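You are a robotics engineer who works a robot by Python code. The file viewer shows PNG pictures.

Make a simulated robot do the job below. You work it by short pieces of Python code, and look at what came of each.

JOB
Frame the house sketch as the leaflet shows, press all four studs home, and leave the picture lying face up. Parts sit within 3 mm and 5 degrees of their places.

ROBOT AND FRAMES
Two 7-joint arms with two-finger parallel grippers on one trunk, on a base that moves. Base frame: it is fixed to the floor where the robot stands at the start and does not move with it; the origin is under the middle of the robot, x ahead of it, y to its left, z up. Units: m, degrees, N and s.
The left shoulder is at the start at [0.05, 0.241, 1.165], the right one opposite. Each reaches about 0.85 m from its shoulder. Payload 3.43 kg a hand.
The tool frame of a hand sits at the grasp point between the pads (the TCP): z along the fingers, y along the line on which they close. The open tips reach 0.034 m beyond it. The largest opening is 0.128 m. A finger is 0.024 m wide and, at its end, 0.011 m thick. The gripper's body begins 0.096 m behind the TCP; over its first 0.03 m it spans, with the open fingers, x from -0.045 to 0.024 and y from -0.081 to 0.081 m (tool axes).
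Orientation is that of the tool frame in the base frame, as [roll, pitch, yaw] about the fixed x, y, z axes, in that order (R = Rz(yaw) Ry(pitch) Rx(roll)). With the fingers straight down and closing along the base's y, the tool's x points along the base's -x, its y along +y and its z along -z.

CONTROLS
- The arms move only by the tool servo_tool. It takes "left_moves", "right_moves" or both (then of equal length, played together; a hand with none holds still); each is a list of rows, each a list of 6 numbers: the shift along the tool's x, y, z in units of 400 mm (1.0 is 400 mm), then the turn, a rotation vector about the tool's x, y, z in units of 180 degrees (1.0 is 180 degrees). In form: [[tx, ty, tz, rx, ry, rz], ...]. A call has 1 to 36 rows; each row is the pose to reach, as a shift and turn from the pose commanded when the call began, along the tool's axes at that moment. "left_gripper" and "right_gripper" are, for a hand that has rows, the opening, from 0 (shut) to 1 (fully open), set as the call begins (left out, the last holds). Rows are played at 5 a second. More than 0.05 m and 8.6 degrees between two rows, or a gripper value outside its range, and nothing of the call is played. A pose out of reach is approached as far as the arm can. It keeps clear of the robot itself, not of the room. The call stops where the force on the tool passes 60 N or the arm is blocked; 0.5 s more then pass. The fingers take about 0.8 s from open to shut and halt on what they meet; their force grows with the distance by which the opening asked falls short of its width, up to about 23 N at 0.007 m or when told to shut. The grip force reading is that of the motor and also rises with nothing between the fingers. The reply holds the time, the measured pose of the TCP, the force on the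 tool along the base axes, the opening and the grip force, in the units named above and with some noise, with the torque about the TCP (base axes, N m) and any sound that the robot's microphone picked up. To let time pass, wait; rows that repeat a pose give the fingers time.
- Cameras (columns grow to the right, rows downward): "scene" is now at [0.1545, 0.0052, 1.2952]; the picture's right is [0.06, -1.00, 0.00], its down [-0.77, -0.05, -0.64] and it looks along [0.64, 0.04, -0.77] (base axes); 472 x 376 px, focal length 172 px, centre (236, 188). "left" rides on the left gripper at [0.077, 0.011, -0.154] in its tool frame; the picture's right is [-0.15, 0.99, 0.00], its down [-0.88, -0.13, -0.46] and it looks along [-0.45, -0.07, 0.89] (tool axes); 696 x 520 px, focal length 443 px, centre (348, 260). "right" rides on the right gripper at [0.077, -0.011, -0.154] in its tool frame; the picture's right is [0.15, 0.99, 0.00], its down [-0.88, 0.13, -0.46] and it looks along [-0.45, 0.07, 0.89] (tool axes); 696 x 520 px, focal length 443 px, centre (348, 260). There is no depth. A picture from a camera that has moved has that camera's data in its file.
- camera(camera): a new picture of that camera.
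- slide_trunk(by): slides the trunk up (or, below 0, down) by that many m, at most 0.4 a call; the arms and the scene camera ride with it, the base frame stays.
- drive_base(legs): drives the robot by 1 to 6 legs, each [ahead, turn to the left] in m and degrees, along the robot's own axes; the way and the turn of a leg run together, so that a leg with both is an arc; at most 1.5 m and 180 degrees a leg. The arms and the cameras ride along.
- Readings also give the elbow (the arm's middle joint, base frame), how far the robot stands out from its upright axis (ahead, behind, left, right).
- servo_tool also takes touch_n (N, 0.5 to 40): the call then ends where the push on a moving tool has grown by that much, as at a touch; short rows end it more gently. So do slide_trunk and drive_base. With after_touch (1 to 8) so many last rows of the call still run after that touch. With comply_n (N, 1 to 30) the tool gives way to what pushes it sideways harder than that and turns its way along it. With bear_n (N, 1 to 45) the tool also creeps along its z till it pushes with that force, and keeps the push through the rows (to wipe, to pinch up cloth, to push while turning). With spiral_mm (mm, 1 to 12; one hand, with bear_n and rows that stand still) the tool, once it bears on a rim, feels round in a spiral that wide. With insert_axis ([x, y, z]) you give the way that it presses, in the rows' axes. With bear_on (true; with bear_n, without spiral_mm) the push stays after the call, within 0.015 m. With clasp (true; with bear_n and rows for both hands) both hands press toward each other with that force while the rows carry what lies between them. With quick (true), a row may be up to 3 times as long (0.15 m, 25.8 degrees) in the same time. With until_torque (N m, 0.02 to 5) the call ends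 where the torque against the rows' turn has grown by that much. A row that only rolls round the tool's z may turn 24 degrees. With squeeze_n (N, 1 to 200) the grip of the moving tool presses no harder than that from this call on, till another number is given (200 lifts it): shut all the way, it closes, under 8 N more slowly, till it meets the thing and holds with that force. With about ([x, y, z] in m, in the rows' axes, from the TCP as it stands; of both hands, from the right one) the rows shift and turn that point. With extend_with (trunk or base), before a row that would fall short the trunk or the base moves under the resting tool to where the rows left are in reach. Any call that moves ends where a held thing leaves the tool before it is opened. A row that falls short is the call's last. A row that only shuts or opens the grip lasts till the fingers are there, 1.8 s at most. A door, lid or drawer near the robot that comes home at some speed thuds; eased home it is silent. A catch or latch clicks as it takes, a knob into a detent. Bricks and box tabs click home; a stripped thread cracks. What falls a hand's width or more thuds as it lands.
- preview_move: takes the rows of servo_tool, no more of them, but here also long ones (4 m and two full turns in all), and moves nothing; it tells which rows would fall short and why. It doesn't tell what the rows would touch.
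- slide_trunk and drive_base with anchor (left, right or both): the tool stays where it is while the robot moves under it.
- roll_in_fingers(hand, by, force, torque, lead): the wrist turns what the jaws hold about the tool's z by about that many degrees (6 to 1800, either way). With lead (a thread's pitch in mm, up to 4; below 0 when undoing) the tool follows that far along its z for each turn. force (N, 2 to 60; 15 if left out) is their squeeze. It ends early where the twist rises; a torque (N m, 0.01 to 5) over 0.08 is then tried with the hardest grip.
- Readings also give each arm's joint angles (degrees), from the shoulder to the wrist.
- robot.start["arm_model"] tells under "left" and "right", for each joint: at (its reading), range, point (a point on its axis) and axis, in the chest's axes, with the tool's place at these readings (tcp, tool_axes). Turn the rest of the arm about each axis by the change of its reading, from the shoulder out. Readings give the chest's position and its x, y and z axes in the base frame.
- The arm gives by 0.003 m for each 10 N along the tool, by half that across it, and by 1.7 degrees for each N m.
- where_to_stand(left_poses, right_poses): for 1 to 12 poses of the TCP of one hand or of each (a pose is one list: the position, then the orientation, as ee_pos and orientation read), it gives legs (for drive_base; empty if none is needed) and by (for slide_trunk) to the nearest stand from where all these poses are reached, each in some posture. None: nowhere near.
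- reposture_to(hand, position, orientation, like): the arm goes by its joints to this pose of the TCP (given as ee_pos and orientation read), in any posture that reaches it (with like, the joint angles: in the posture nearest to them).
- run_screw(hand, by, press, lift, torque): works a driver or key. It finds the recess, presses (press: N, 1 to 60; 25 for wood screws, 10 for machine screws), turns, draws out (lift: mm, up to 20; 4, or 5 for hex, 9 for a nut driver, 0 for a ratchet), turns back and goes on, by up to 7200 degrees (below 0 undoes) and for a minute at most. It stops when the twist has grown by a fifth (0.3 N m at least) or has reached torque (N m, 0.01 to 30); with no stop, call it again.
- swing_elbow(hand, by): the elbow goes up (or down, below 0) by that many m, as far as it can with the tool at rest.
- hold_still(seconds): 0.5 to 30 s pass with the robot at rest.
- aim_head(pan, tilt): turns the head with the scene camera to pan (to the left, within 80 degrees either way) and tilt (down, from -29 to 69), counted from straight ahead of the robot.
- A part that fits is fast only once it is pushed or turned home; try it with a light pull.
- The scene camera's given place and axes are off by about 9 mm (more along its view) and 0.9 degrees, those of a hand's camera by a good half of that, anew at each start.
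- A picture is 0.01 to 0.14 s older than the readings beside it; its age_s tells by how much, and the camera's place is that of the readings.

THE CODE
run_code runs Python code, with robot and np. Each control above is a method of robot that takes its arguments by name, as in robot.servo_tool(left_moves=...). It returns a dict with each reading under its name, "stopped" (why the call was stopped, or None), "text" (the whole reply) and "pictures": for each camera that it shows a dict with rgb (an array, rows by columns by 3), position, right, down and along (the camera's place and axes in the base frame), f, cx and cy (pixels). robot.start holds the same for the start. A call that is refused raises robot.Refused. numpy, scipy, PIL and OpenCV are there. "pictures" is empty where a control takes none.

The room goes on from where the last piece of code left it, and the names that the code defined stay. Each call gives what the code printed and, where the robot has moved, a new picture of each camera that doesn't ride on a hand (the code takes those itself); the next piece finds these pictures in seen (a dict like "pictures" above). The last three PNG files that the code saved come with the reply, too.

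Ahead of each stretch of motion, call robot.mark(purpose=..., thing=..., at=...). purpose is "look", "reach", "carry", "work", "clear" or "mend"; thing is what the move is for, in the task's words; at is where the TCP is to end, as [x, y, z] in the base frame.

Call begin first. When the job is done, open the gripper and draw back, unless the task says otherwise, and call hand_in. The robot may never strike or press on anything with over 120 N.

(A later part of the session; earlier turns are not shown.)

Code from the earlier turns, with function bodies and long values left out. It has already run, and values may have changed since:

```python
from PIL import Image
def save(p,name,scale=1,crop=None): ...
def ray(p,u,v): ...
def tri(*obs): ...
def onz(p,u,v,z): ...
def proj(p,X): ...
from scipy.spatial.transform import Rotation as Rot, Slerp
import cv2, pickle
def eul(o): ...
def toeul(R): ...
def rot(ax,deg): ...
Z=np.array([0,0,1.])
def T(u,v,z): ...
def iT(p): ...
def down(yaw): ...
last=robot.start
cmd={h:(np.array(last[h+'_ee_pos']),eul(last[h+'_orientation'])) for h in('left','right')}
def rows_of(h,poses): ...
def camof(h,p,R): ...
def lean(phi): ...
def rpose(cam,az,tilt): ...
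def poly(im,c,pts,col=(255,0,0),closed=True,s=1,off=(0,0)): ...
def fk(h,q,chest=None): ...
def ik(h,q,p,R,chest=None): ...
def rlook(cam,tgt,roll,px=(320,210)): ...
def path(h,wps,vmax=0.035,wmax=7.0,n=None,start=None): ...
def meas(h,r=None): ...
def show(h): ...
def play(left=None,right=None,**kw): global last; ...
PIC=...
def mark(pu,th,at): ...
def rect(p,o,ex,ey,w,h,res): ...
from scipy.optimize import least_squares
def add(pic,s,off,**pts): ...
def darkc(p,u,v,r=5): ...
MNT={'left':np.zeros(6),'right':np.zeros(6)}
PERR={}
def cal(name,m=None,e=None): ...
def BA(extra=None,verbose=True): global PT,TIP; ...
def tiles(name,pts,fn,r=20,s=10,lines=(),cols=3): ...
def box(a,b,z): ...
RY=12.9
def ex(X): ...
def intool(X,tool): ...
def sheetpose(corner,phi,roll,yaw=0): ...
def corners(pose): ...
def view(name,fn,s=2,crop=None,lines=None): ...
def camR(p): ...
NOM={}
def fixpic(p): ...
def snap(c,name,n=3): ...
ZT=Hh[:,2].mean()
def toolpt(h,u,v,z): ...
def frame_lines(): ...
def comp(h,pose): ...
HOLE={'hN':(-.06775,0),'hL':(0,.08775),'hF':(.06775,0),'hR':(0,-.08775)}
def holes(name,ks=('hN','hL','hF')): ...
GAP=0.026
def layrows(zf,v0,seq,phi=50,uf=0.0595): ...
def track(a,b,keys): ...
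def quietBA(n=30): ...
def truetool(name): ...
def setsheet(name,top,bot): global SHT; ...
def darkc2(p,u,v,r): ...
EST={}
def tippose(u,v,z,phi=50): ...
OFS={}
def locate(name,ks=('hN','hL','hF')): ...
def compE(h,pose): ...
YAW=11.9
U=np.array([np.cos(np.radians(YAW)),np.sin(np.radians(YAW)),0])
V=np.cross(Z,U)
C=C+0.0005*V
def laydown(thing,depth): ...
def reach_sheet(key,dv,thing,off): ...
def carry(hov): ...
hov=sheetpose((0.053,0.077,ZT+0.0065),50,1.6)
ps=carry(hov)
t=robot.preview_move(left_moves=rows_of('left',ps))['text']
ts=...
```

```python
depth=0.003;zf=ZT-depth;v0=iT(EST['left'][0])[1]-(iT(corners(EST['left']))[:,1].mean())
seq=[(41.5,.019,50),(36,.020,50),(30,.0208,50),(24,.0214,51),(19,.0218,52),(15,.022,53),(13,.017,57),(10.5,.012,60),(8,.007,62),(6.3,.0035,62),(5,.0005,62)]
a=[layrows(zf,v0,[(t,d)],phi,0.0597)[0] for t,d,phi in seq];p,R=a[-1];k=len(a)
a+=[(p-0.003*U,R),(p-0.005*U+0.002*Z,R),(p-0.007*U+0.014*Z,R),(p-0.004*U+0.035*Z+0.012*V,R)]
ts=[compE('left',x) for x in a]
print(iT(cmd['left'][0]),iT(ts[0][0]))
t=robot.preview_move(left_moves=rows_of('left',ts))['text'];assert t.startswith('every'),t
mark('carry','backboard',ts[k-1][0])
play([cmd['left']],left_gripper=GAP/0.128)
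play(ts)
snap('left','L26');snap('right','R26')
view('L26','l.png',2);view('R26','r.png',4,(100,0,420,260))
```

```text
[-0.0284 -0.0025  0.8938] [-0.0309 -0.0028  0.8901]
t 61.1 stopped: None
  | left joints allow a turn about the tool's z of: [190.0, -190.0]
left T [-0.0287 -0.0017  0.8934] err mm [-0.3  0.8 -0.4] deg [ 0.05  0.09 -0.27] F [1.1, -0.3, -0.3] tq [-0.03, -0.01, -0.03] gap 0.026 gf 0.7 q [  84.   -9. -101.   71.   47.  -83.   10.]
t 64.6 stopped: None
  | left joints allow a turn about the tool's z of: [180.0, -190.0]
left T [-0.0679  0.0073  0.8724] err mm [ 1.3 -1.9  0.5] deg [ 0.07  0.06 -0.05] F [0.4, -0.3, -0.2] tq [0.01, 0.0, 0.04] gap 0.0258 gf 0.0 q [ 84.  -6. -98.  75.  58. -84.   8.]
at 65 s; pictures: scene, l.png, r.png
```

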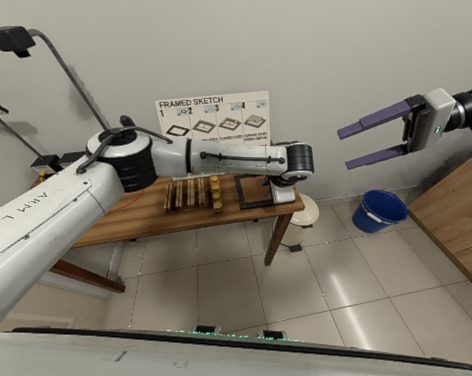

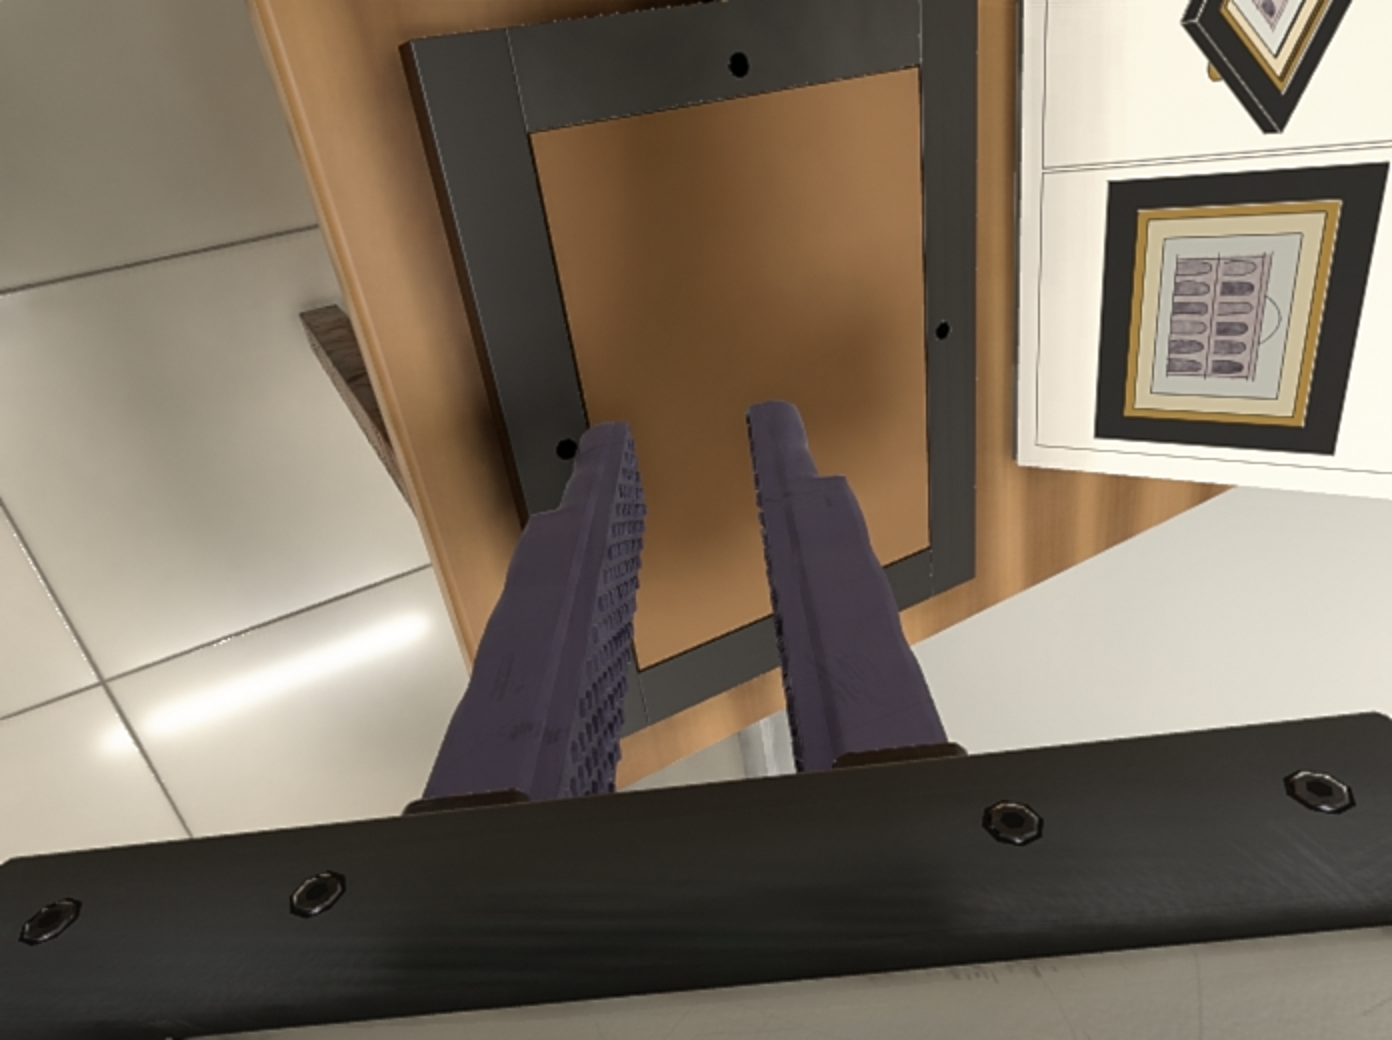

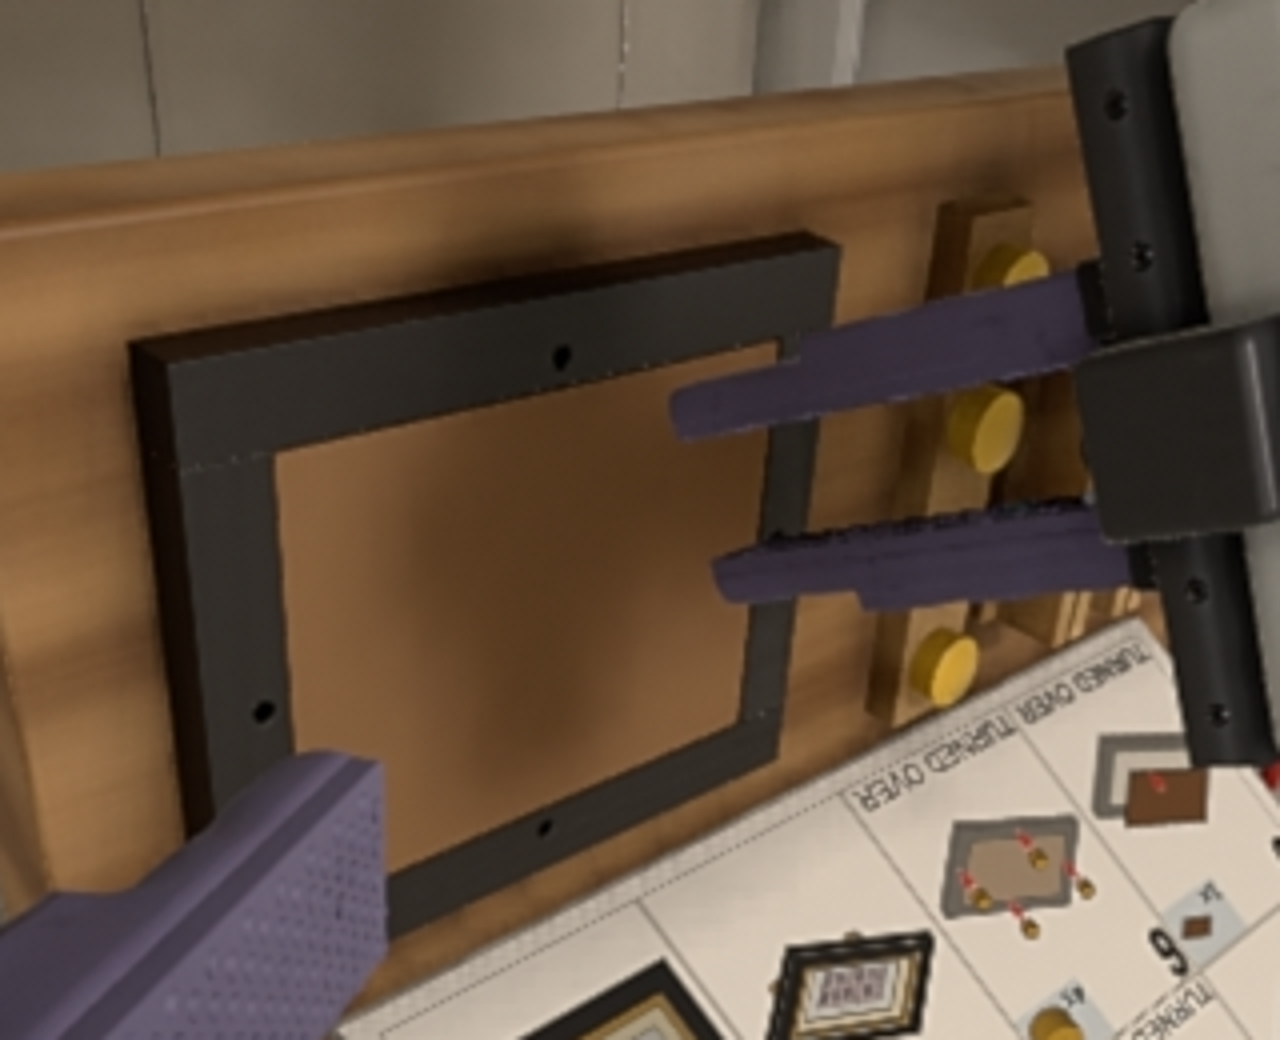

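```python
from scipy.ndimage import map_coordinates
locate('L26');locate('R26',('hN','hF','hR'))
print(iT(tri((cal('L26'),917/2,69/2),(cal('R26'),100+739/4,722/4))[0]),iT(tri((cal('L26'),530/2,134/2),(cal('R26'),100+777/4,340/4))[0]),iT(tri((cal('L26'),641/2,668/2),(cal('R26'),100+277/4,456/4))[0]))
c=cal('L16');print('stud dia',np.linalg.norm(onz(c,301/2,164/2,.8037)-onz(c,393/2,164/2,.8037)),np.linalg.norm(onz(c,349/2,313/2,.8037)-onz(c,433/2,313/2,.8037)))
c=cal('L26');print('table edge',[iT(onz(c,u/2,v/2,.7805)) for u,v in[(262,20),(440,540)]],[iT(onz(c,u/2,v/2,.7805)) for u,v in[(920,638),(1220,492)]])
c=cal('L21');print([iT(onz(c,u/2,v/2,.7805)) for u,v in[(0,30),(190,0)]])
lp=[list(T(*HOLE[k],0.83))+list(toeul(down(YAW-10))) for k in HOLE]+[list(PT[k]+0.03*Z)+list(toeul(down(YAW-10))) for k in('s1','s4')]
print(robot.where_to_stand(left_poses=[[float(x) for x in a] for a in lp])['text'])
def inrob(pose,th,fw=0): M=rot(Z,-th);return M@pose[0]-[fw,0,0],M@pose[1]
def flat(roll,pitch=0): # fingers along +u; roll 0: tool y up, camera on the left
    return rot(V,pitch)@rot(U,roll)@lean(0)
for th in(-22,-28):
    q=last['left_joint angles']
    for X in [PT['s1'],PT['s4']]+[T(*HOLE[k],0.8037) for k in HOLE]:
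        q,n=ik('left',q,*inrob((X+0.025*Z,down(YAW-10)),th));print(th,iT(X).round(2),q.round(),round(n,4))
    for r0,sg in((0,1),(0,-1),(180,1),(180,-1)):
        q=np.array([20,45,-40,110,0,40,0.])
        for r in(0,45,90,135,180):
            q,n=ik('right',q,*inrob((T(-0.15,-0.028,0.787+0.12*np.sin(np.radians(r))),flat(r0+sg*r)),th))
            if r%90==0: print('   flip',r0,sg,r,q.round(),round(n,4))
```

```text
L26 tool corr mm [-0.1 -0.   0.3] frame yaw 0.14 res [-0.  -0.  -0.   0.   0.1  0. ]
R26 tool corr mm [-1.3 -0.6 -0.4] frame yaw 0.05 res [-0.  0.  0. -0. -0. -0.]
[0.0594 0.0797 0.7939] [-0.0596  0.0799  0.7923] [-0.059  -0.0794  0.7929]
stud dia 0.026836451470711727 0.026357475495311065
table edge [array([-0.1099,  0.1105,  0.7805]), array([-0.1059, -0.0197,  0.7805])] [array([ 0.0653, -0.1302,  0.7805]), array([ 0.2527, -0.1281,  0.7805])]
[array([-0.1101,  0.1641,  0.7805]), array([-0.1103,  0.2231,  0.7805])]
legs: [[0.0, -18.4], [0.2372, 0.0], [0.0, 18.4]]
by: 0.0
-22 [-0.06  0.18  0.8 ] [ 67.  57. -80. 109.  75. -85.  75.] 0.0
-22 [0.07 0.18 0.8 ] [ 71.  49. -78.  77.  79. -84.  51.] 0.0
-22 [-0.07 -0.    0.8 ] [ 72.  24. -81.  79.  74. -88.  78.] 0.0001
-22 [0.   0.09 0.8 ] [ 71.  38. -80.  81.  76. -86.  67.] 0.0
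-22 [0.07 0.   0.8 ] [ 77.  12. -80.  35.  77. -84.  46.] 0.0
-22 [-0.   -0.09  0.8 ] [ 78.  -5. -80.  22.  76. -83.  51.] 0.0
   flip 0 1 0 [ -0.  11. -45.  88.  54.  15.  44.] 0.0
   flip 0 1 90 [-20. -23. -15. 112.  53. -30. 102.] 0.0001
   flip 0 1 180 [-16. -23.  -4.  88.  93. -33. 149.] 0.0002
   flip 0 -1 0 [ -0.  11. -45.  88.  54.  15.  44.] 0.0
   flip 0 -1 90 [ -9.   2. -32. 112.   6. -13.  -9.] 0.0
   flip 0 -1 180 [-10.  -2. -27.  88. -40.  12. -57.] 0.0
   flip 180 1 0 [-10.  -2. -27.  88. -37.  12. -60.] 0.0002
   flip 180 1 90 [ -9.   1. -32. 112.   9. -13. -12.] 0.0
   flip 180 1 180 [  1.  12. -47.  88.  58.  16.  42.] 0.0
   flip 180 -1 0 [-10.  -2. -27.  88. -37.  12. -60.] 0.0002
   flip 180 -1 90 [  13.   23.  -59.  112.  -53.  -29. -107.] 0.0
   flip 180 -1 180 [  21.   23.  -78.   88.  -87.  -38. -151.] 0.0
-28 [-0.06  0.18  0.8 ] [ 66.  67. -81. 114.  76. -82.  78.] 0.0
-28 [0.07 0.18 0.8 ] [ 69.  60. -79.  84.  80. -82.  53.] 0.0
-28 [-0.07 -0.    0.8 ] [ 71.  33. -81.  86.  75. -87.  82.] 0.0001
-28 [0.   0.09 0.8 ] [ 70.  48. -80.  89.  77. -85.  70.] 0.0
-28 [0.07 0.   0.8 ] [ 75.  26. -80.  50.  78. -84.  54.] 0.0001
-28 [-0.   -0.09  0.8 ] [ 76.  12. -81.  44.  76. -85.  61.] 0.0
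   flip 0 1 0 [  5.   9. -51.  84.  52.  14.  48.] 0.0
   flip 0 1 90 [-17. -23. -19. 107.  52. -31. 102.] 0.0002
   flip 0 1 180 [-14. -23.  -9.  84.  91. -33. 150.] 0.0002
   flip 0 -1 0 [  5.   9. -51.  84.  52.  14.  48.] 0.0
   flip 0 -1 90 [ -3.   2. -39. 107.   4. -14.  -4.] 0.0
   flip 0 -1 180 [ -6.  -3. -32.  84. -44.  12. -53.] 0.0
   flip 180 1 0 [ -5.  -2. -33.  84. -37.  12. -58.] 0.0001
   flip 180 1 90 [ -4.   1. -38. 107.   9. -14. -10.] 0.0
   flip 180 1 180 [  6.  10. -53.  84.  58.  15.  44.] 0.0
   flip 180 -1 0 [ -5.  -2. -33.  84. -37.  12. -58.] 0.0001
   flip 180 -1 90 [  20.   20.  -66.  107.  -52.  -29. -104.] 0.0
   flip 180 -1 180 [  29.   18.  -87.   84.  -84.  -39. -148.] 0.0
at 65 s; pictures: scene
```

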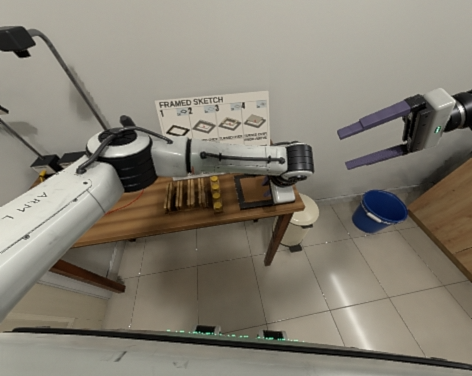

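```python
SY=8
def reach_stud(key,off,first=False,yaw=None):
    X=PT[key].copy();X[2]=0.8296
    g=(X-(T(*off)-C),down(SY if yaw is None else yaw));p,R=cmd['left']
    if first: w=[((p+g[0])/2*[1,1,0]+0.895*Z,rot(V,-11)@down(SY-40))]
    else: w=[(p+0.022*Z,R),((p+g[0])/2*[1,1,0]+0.882*Z,g[1])]
    ps=path('left',w+[(g[0]+0.03*Z,g[1]),(g[0]+0.005*Z,g[1])],vmax=0.03)+[g]
    t=robot.preview_move(left_moves=rows_of('left',ps))['text'];assert t.startswith('every'),t
    mark('reach','stud',X);play(ps,left_gripper=0.33);print('want',iT(X));return X
def circ(c,r,ex=None,ey=None,n=40):
    a=np.linspace(0,2*np.pi,n,endpoint=False)[:,None]
    return c+r*np.cos(a)*(U if ex is None else ex)+r*np.sin(a)*(V if ey is None else ey)
X=reach_stud('s3',(0.0015,0.0007,0.0005),True)
snap('left','L27');view('L27','l.png',2,lines=[(circ(PT[k],0.0132),(255,0,0)) for k in('s1','s2','s3','s4')])
snap('right','R27');view('R27','r.png',8,(280,50,440,190))
```

```text
t 68.5 stopped: None
  | left joints allow a turn about the tool's z of: [220.0, -120.0]
left T [0.0257 0.1826 0.8304] err mm [1.6 0.3 1.3] deg [ 0.11 -0.09  0.  ] F [-0.4, 0.6, -0.4] tq [0.01, 0.03, 0.0] gap 0.0419 gf 0.0 q [ 73.  14. -78.  57.  72. -88.  50.]
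want [0.0256 0.1829 0.8296]
at 68 s; pictures: scene, l.png, r.png
```

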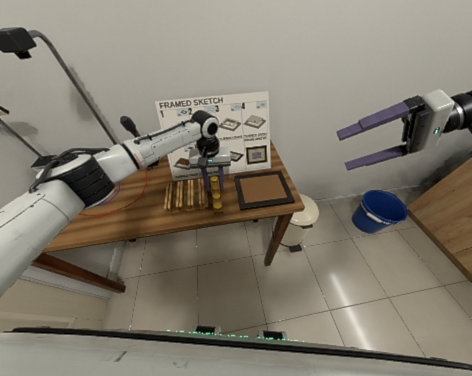

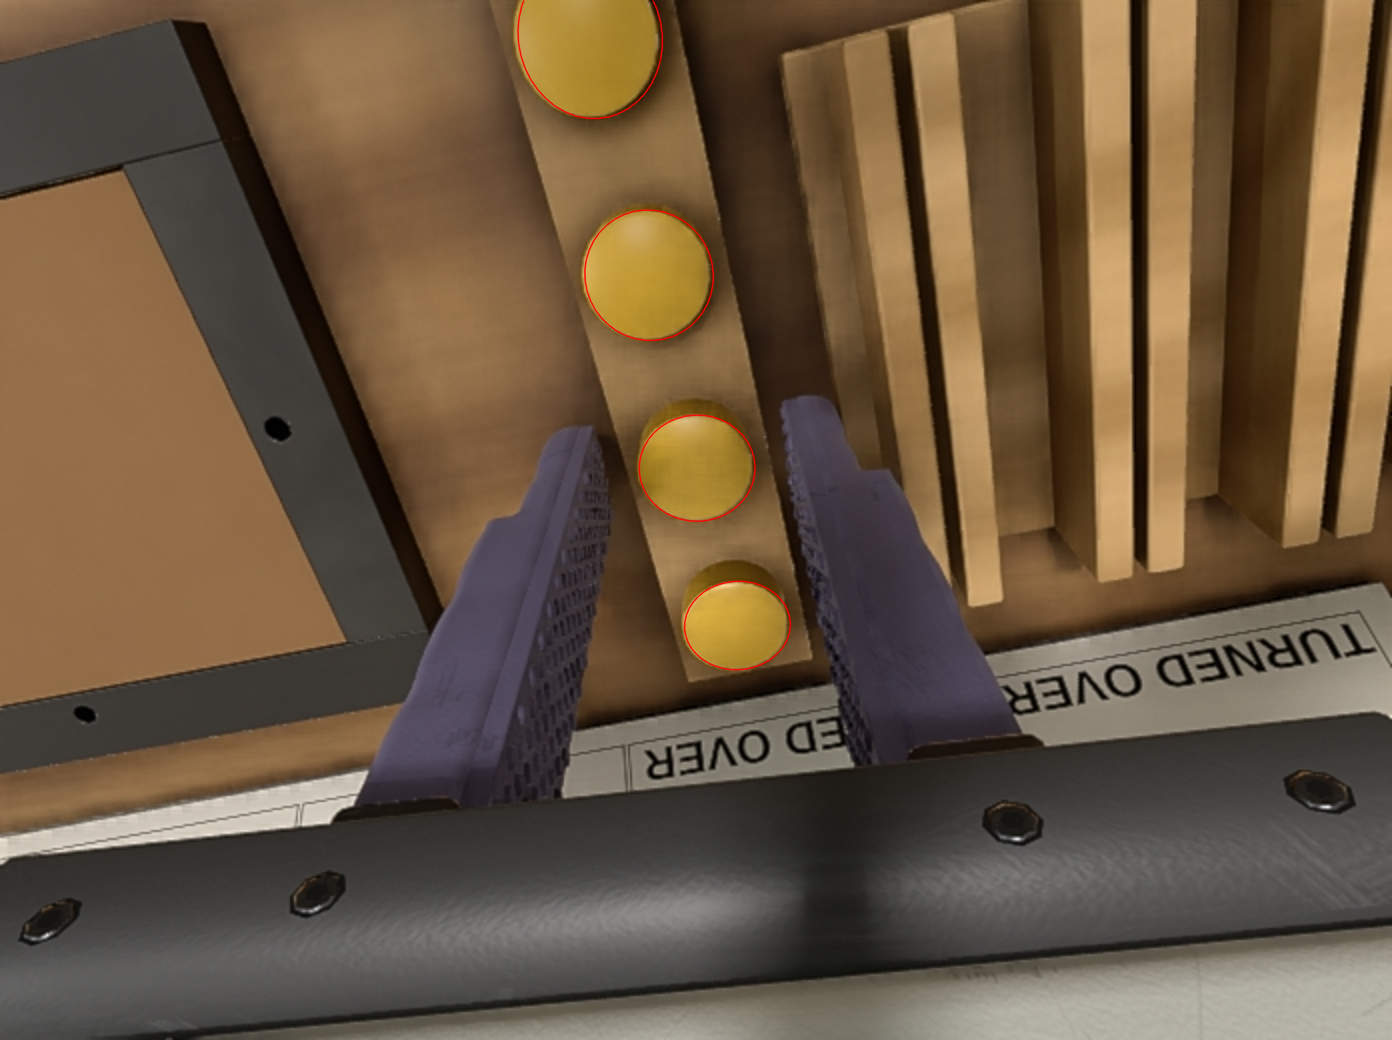

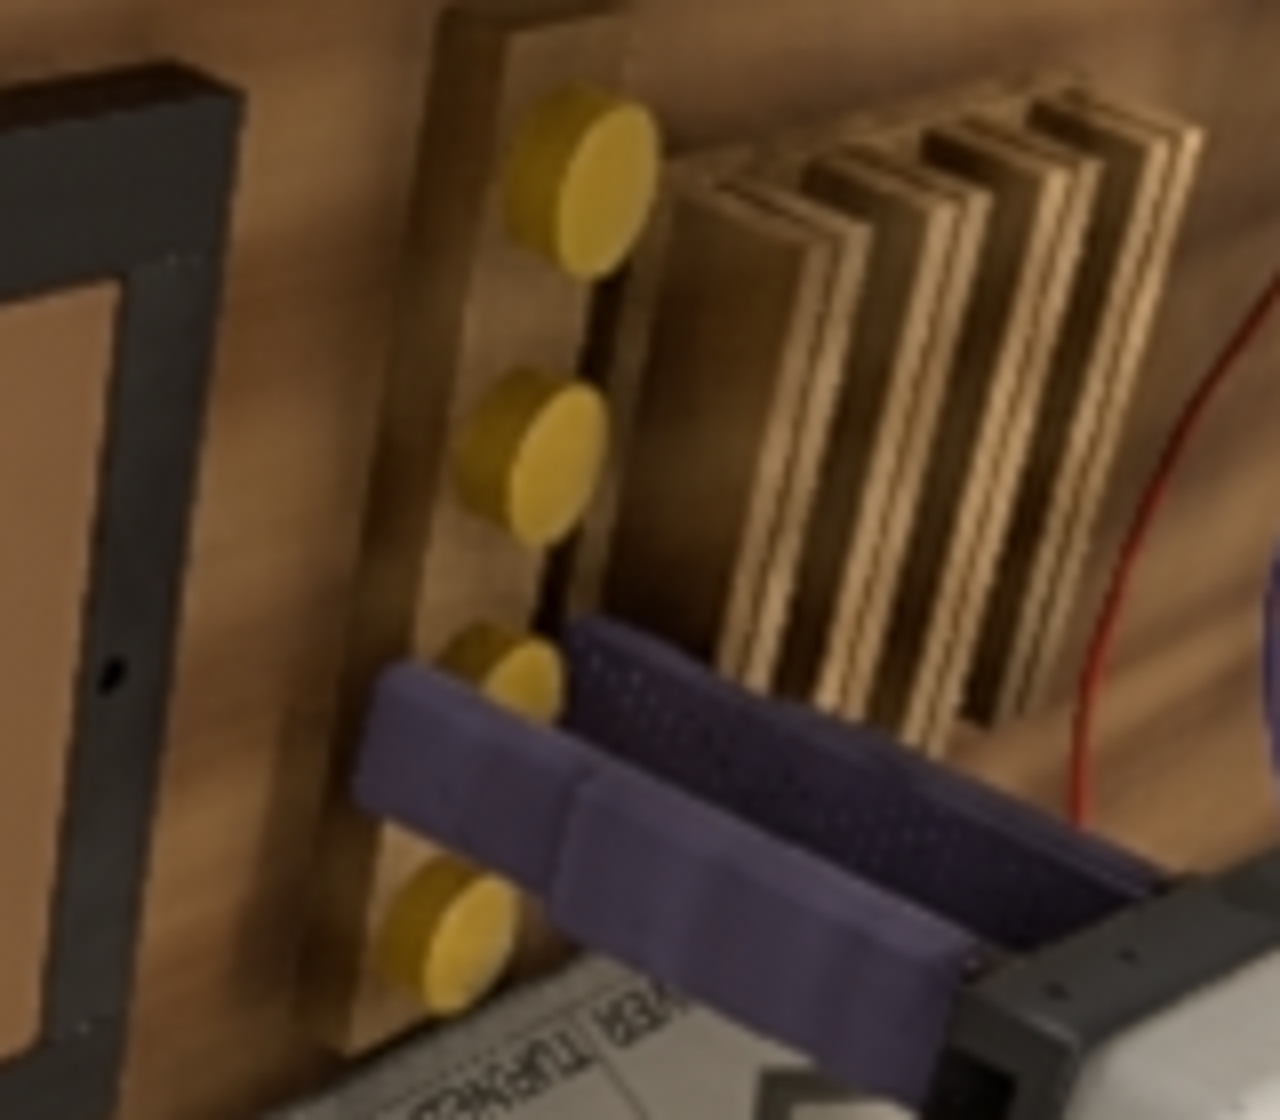

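```python
p,R=cmd['left'];play([(p-0.0008*Z,R)],left_gripper=0.0);snap('left','L28');GZ=meas('left')[0][2]
p,R=cmd['left'];mark('carry','stud',p+0.04*Z)
play([(p+h*Z,R) for h in(0.005,0.014,0.03,0.04)])
snap('left','L29');view('L29','l.png',2);snap('right','R29');view('R29','r.png',8,(280,50,440,190))
```

```text
t 69.5 stopped: None
  | left joints allow a turn about the tool's z of: [220.0, -120.0]
left T [0.0267 0.1829 0.8296] err mm [2.6 0.6 1.3] deg [ 0.13 -0.18  0.  ] F [-0.1, 0.5, -0.2] tq [0.01, -0.01, 0.01] gap 0.0243 gf 23.1 q [ 73.  14. -78.  57.  72. -88.  50.]
t 70.8 stopped: None
  | left joints allow a turn about the tool's z of: [220.0, -120.0]
left T [0.0249 0.1821 0.8698] err mm [ 0.8 -0.1  1.5] deg [ 0.06  0.31 -0.  ] F [0.4, -0.2, -0.3] tq [0.02, -0.03, 0.01] gap 0.0243 gf 23.0 q [ 77.  15. -78.  59.  75. -91.  51.]
at 71 s; pictures: scene, l.png, r.png
```

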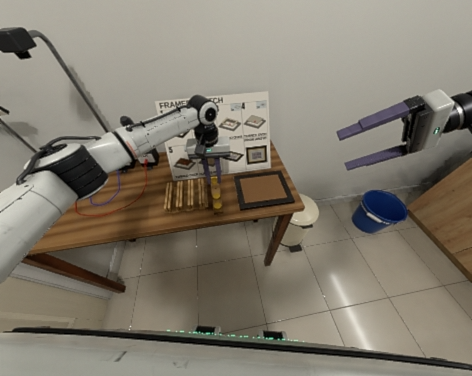

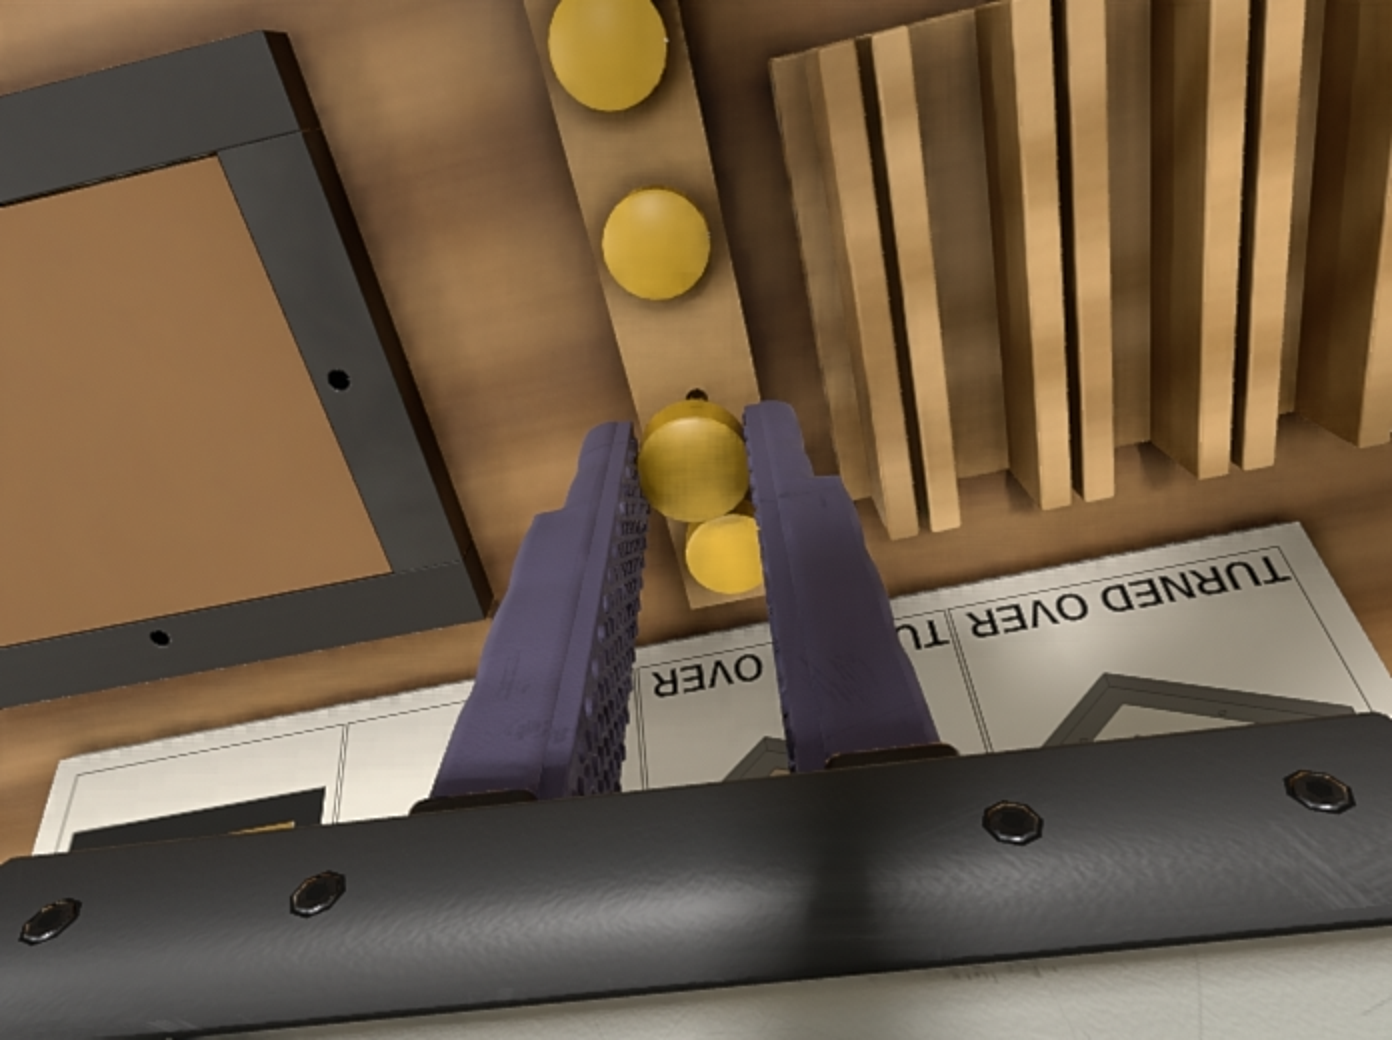

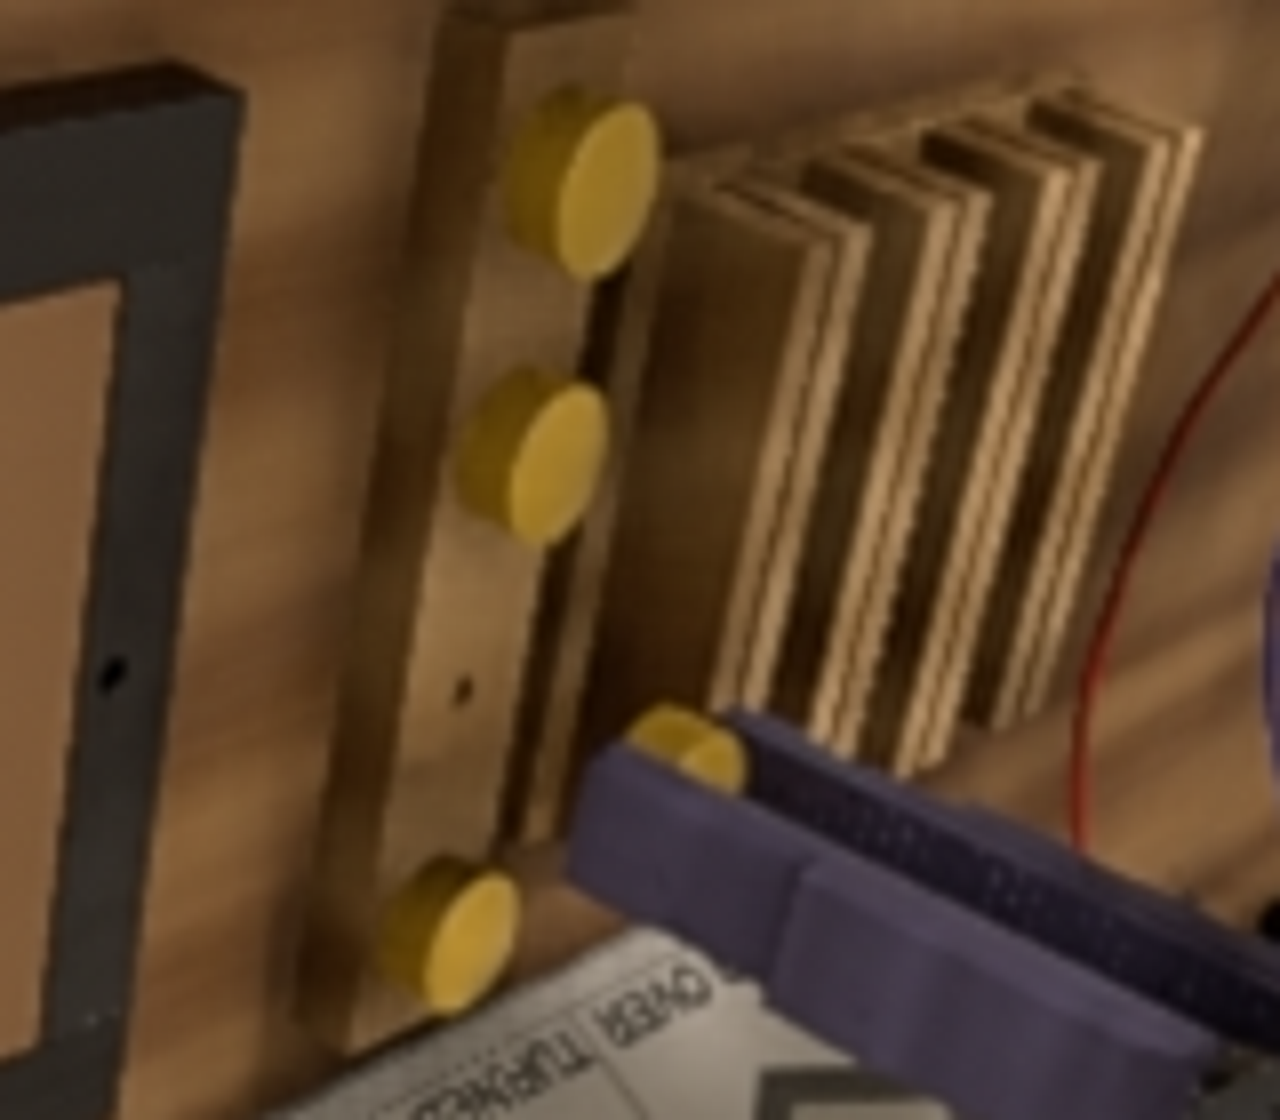

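```python
mark('carry','stud',rot(Z,-28)@meas('left')[0])
last=robot.drive_base(legs=[[0,-28]]);print(last['text'])
for h in cmd: cmd[h]=meas(h);show(h)
snap('left','L30');view('L30','l.png',2,lines=frame_lines());snap('right','R30');view('R30','r.png',2,lines=frame_lines())
```

```text
t: 72.7
left_ee_pos: [0.5637, -0.1767, 0.8684]
left_orientation: [-179.9, 0.1, 159.3]
left_wrist_force: [-0.4, 0.1, -0.8]
left_ft_torque: [-0.02, 0.04, -0.01]
left_finger_gap: 0.0243
left_grasp_force: 22.7
left_joint angles: [76.8, 15.0, -77.5, 59.8, 74.4, -91.1, 50.8]
left_elbow: [0.45, 0.1016, 1.1061]
right_ee_pos: [0.3244, -0.4905, 1.0459]
right_orientation: [124.2, 9.5, 155.1]
right_wrist_force: [-0.6, 0.5, 0.5]
right_ft_torque: [-0.01, 0.0, 0.04]
right_finger_gap: 0.1281
right_grasp_force: 0.1
right_joint angles: [63.3, 57.4, -45.3, 73.3, -55.5, 90.2, -172.3]
right_elbow: [-0.0447, -0.5393, 1.1014]
trunk travel left (down, up): [-0.34, 0.061]
robot x, y, heading: [0.0003, 0.0029, -28.2]
stands out: [0.627, 0.28, 0.372, 0.562]
chest position: [-0.0002, 0.0007, 1.1692]
chest axes: [[0.8812, -0.4728, -0.0001], [0.4728, 0.8812, -0.0004], [0.0003, 0.0003, 1.0]]
head pan, tilt: [3.5, 50.5]
left T [-0.0488 -0.0949  0.8684] err mm [0. 0. 0.] deg [0. 0. 0.] F [-0.4, 0.1, -0.8] tq [-0.02, 0.04, -0.01] gap 0.0243 gf 22.7 q [ 77.  15. -78.  60.  74. -91.  51.]
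right T [-0.3477 -0.3526  1.0459] err mm [0. 0. 0.] deg [0. 0. 0.] F [-0.6, 0.5, 0.5] tq [-0.01, 0.0, 0.04] gap 0.1281 gf 0.1 q [  63.   57.  -45.   73.  -56.   90. -172.]
at 73 s; pictures: scene, l.png, r.png
```

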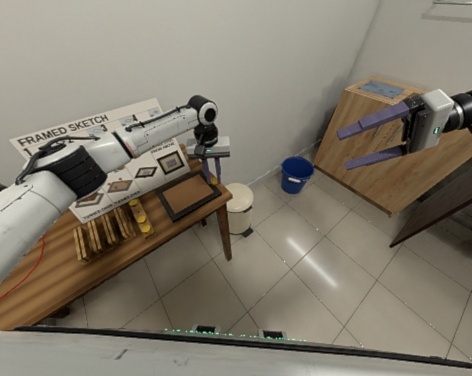

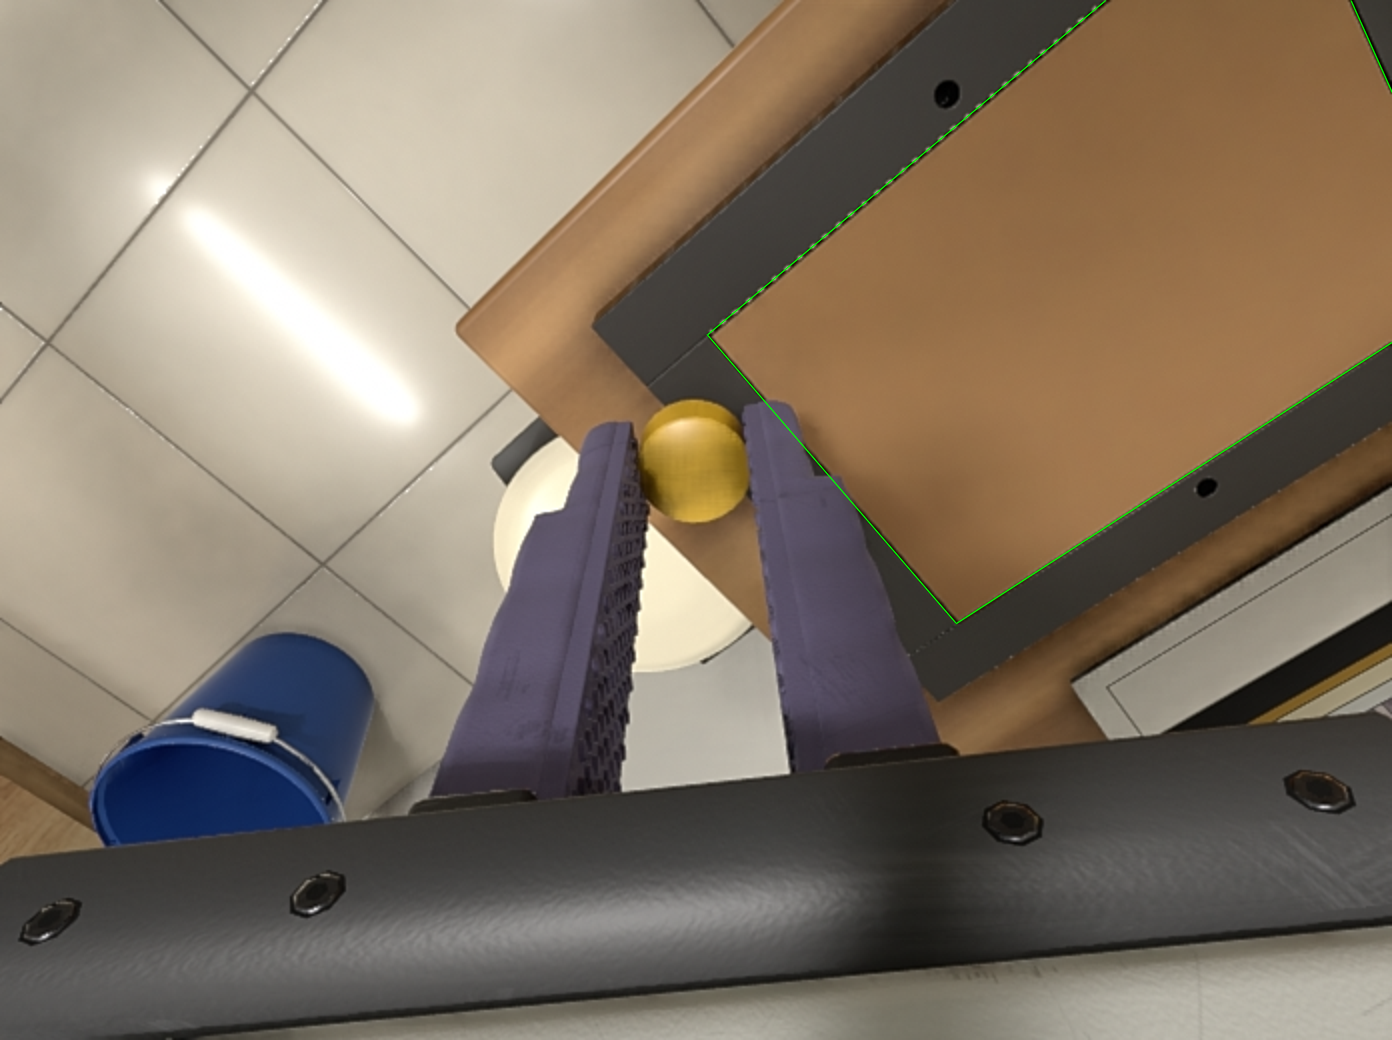

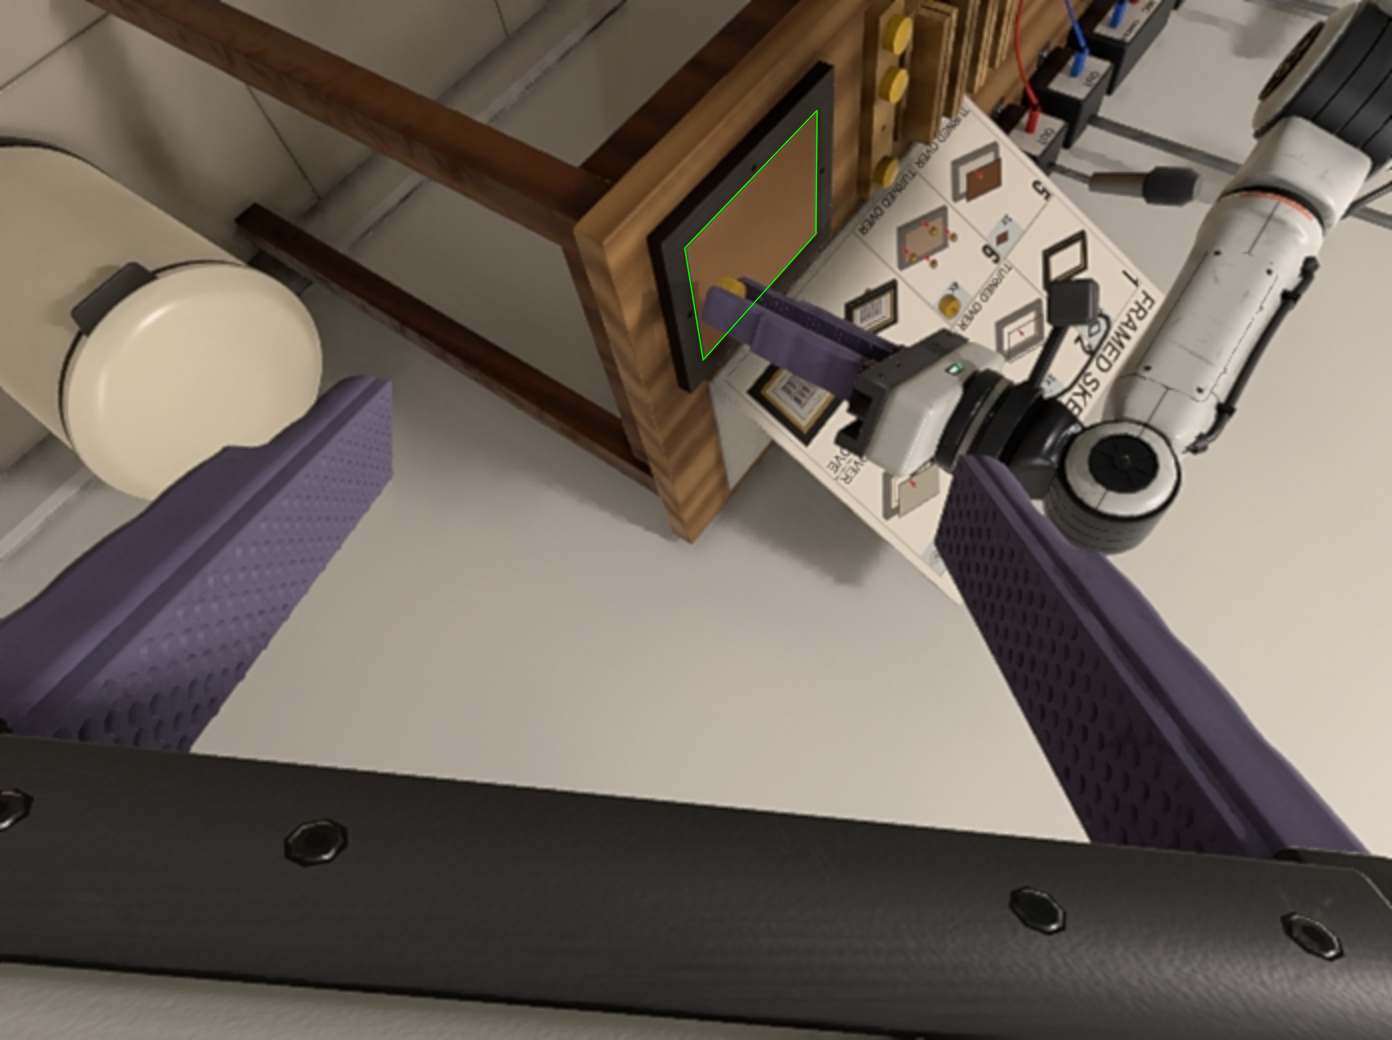

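```python
def edge_search(img,uv,nrm,rng=6,sign=1):
    ts=np.arange(-rng,rng+.01,0.25);tg=np.array([-nrm[1],nrm[0]]);prof=0
    for s in(-2,-1,0,1,2):
        q=uv+ts[:,None]*nrm+s*tg-0.5;prof=prof+map_coordinates(img,[q[:,1],q[:,0]],order=1)/5
    g=sign*(prof[4:]-prof[:-4]);i=g.argmax();w=np.clip(g-0.5*g[i],0,None);w[np.abs(np.arange(len(g))-i)>6]=0
    return uv+nrm*((ts[2:-2]*w).sum()/max(w.sum(),1e-9)),g[i]
FMASK=np.zeros((520,696),np.uint8)
cv2.fillPoly(FMASK,[np.array([(265,195),(425,180),(520,360),(696,345),(696,520),(0,520),(0,420),(160,400)])],1)
BRD=[0.0603,-0.0597,0.080,-0.080]
def board_pts(c):
    img=c['rgb'][...,0].astype(float);out=[]
    for e in range(4):
        for s in np.linspace(-.92,.92,24):
            X=T(BRD[e],s*.08,ZT) if e<2 else T(s*.06,BRD[e],ZT);inw=[-U,U,-V,V][e];tg=V if e<2 else U
            if abs(s*(.08 if e<2 else .06))<0.024: continue
            if (X-c['position'])@c['along']<0.05: continue
            uv=proj(c,X)
            if not(10<uv[0]<686 and 10<uv[1]<510) or FMASK[int(uv[1]),int(uv[0])]: continue
            t=proj(c,X+0.001*tg)-uv;n=np.array([-t[1],t[0]]);n/=np.linalg.norm(n)
            if n@(proj(c,X+0.001*inw)-uv)<0: n=-n
            q,g=edge_search(img,uv,n,8)
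            if g>12: out.append((e,q))
    return out
locate('L30',('hN','hF'));locate('L29',('hL','hF'));locate('L27',('hL','hF'))
for nm in('L26','L27','L29','L30'):
    c=cal(nm);b=board_pts(c)
    print(nm,[(round(float(np.mean(x))*1000,2),round(float(np.std(x))*1000,2),len(x)) if x else None for x in[[iT(onz(c,*q,ZT))[e//2] for e,q in b if e==k] for k in range(4)]])
def toolcam(h,rgb=None):
    t,Rn=NOM[h];m=MNT[h];M=Rot.from_rotvec(m[3:]).as_matrix()@Rn
    return dict(position=t+m[:3],right=M[:,0],down=M[:,1],along=M[:,2],f=443.4,cx=348,cy=260,rgb=rgb)
def fit_stud(name,zt,fn='a.png',hh=0.010):
    c=toolcam('left',PIC[name]['rgb']);im=c['rgb'].astype(float);img=im[...,1]-im[...,2]
    ex_,ey_=np.eye(3)[:2];x=np.array([0.001,0,0.0131])
    for it in range(3):
        pts=[]
        for a in np.radians(np.r_[np.linspace(-50,50,15),np.linspace(130,230,15)]):
            z=zt+hh if np.cos(a)>0 else zt;d=np.array([np.cos(a),np.sin(a),0]);X=np.array([x[0],x[1],z])+x[2]*d
            uv=proj(c,X);n=proj(c,X+.001*d)-uv;n/=np.linalg.norm(n);q,g=edge_search(img,uv,n,8 if it==0 else 3,-1);pts.append(toolpt('left',*q,z)[:2])
        pts=np.array(pts);s=least_squares(lambda x:(np.linalg.norm(pts-x[:2],axis=1)-x[2])/0.0002,x,loss='soft_l1',x_scale=0.001);x=s.x
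    o=np.array(Image.fromarray(c['rgb']).crop((300,185,395,275)).resize((760,720),Image.BICUBIC))
    for z in(zt,zt+hh): poly(o,c,circ(np.array([x[0],x[1],z]),x[2],ex_,ey_),(255,0,0),True,8,(300,185))
    Image.fromarray(o).save(fn);print('stud in tool mm',(x*1000).round(2),'rms',(s.fun.std()*0.2).round(2));return np.array([x[0],x[1],zt+hh])
ST=fit_stud('L30',0.0259)
```

```text
L30 tool corr mm [ 0.  -0.  -0.6] frame yaw 0.16 res [ 0.   0.1 -0.1 -0.1]
L29 tool corr mm [ 1.4 -0.1 -0.3] frame yaw 0.16 res [-0.   0.1  0.  -0.1]
L27 tool corr mm [ 0.9 -0.   0.7] frame yaw 0.24 res [ 0.1 -0.1 -0.1  0.1]
L26 [(59.87, 0.13, 14), (-59.83, 0.02, 8), (79.94, 0.06, 14), None]
L27 [(60.24, 0.03, 8), (-59.64, 0.03, 3), (80.42, 0.05, 14), None]
L29 [(60.29, 0.09, 11), (-59.77, 0.01, 8), (80.34, 0.03, 14), None]
L30 [(60.05, 0.07, 11), (-59.6, 0.06, 9), None, (-79.89, 0.02, 2)]
stud in tool mm [ 0.62 -0.2  13.18] rms 0.19
at 73 s; pictures: a.png
```

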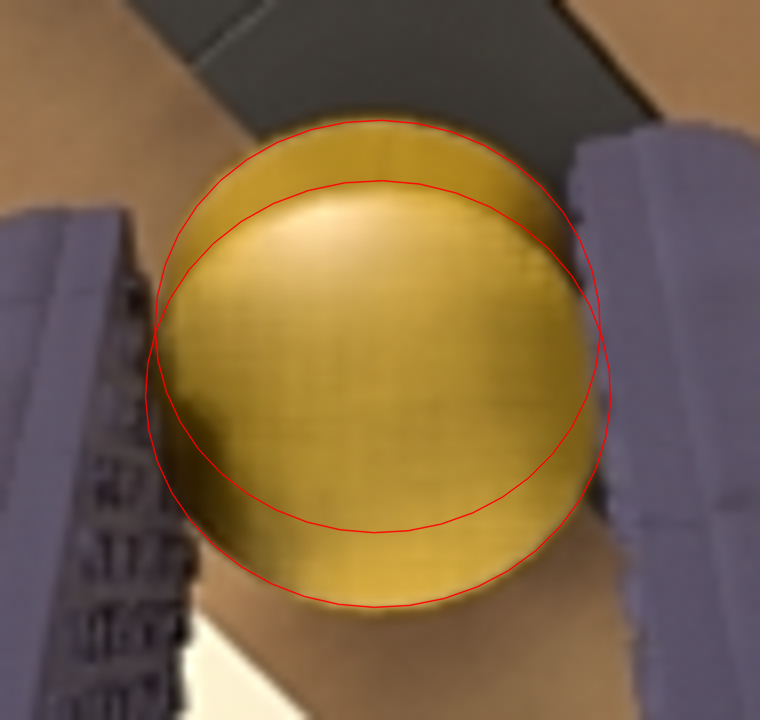

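```python
BRD=[0.0601,-0.0597,0.0802,-0.07985]
YAW=12.05;U=np.array([np.cos(np.radians(YAW)),np.sin(np.radians(YAW)),0]);V=np.cross(Z,U)
def locate2(name,ks=()):
    PERR.pop(name,None);c0=cal(name);h=c0['hand'];x=np.zeros(7)
    def e_of(x):
        e=x[:6].copy();e[:3]+=np.cross(Z*x[6],c0['position']-C);e[5]+=x[6];return e
    for it in range(2):
        c=cal(name,None,e_of(x));b=board_pts(c);ob=[]
        for k in ks:
            X=T(*HOLE[k],ZT);r=int(0.005*443/((X-c['position'])@c['along']))+2;uv=proj(c,X)
            if it and 10<uv[0]<686 and 10<uv[1]<510 and not FMASK[int(uv[1]),int(uv[0])]: ob.append((X,darkc2(c,*uv,r)))
        def res(x):
            cc=cal(name,None,e_of(x))
            return np.r_[[(iT(onz(cc,*q,ZT))[e//2]-BRD[e])/0.0003 for e,q in b],np.ravel([(proj(cc,X)-uv)/0.3 for X,uv in ob]),x[:3]/[0.003,0.003,0.0006],x[3:6]/0.001,x[6]/0.015]
        s=least_squares(res,x,x_scale=0.001,loss='soft_l1');x=s.x
    PERR[name]=e_of(x);e=EST[h]=truetool(name);OFS[h]=(cmd[h][0]-e[0],cmd[h][1]@e[1].T)
    print(name,'corr mm',((iT(e[0])-iT(c0['tool'][0]))*1000).round(1),'frame yaw',round(-np.degrees(x[6]),2),'n',np.bincount([e for e,q in b],minlength=4),len(ob),'rms',(s.fun[:len(b)].std()*.3).round(2))
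    return e
def studpos(tool): return iT(tool[0]+tool[1]@ST)
def studpose(k,dz,yaw):
    R=down(yaw);return T(*HOLE[k],ZT+dz)-R@ST,R
def studerr(name,k,ks):
    e=locate2(name,ks);d=(studpos(e)-[*HOLE[k],ZT])*1000;print('   head underside off hole, mm',d.round(2),'tilt',np.degrees([e[1][:,2]@U,e[1][:,2]@V]).round(2));return d
ST=fit_stud('L30',0.0255,hh=0.0115)
locate2('L30',('hN','hF'))
hy=-12
g=compE('left',studpose('hR',0.013,hy))
ps=path('left',[(g[0]+0.008*Z-0.003*U,g[1]),g],vmax=0.02)
t=robot.preview_move(left_moves=rows_of('left',ps+[(g[0]-0.02*Z,g[1])]))['text'];assert t.startswith('every'),t
mark('carry','stud',g[0]);play(ps)
snap('left','L31');studerr('L31','hR',('hN','hF'));view('L31','l.png',2,lines=frame_lines())
snap('right','R31');view('R31','r.png',12,(310,110,400,200))
```

```text
stud in tool mm [ 0.53 -0.23 12.93] rms 0.17
L30 corr mm [ 0.2 -0.2 -0.5] frame yaw -0.0 n [11  9  0  2] 2 rms 0.07
t 74.2 stopped: None
  | left joints allow a turn about the tool's z of: [220.0, -120.0]
left T [ 0.0003 -0.0884  0.8457] err mm [-0.  -0.8  1.7] deg [ 0.3  -0.18 -0.11] F [-1.5, 0.2, -0.3] tq [0.01, 0.02, 0.02] gap 0.0243 gf 22.8 q [ 76.  12. -77.  46.  73. -88.  48.]
L31 corr mm [ 0.3  0.4 -1.6] frame yaw -0.0 n [9 8 0 7] 1 rms 0.05
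   head underside off hole, mm [ 0.24 -0.08 13.56] tilt [0.21 0.24]
at 74 s; pictures: scene, a.png, l.png, r.png
```

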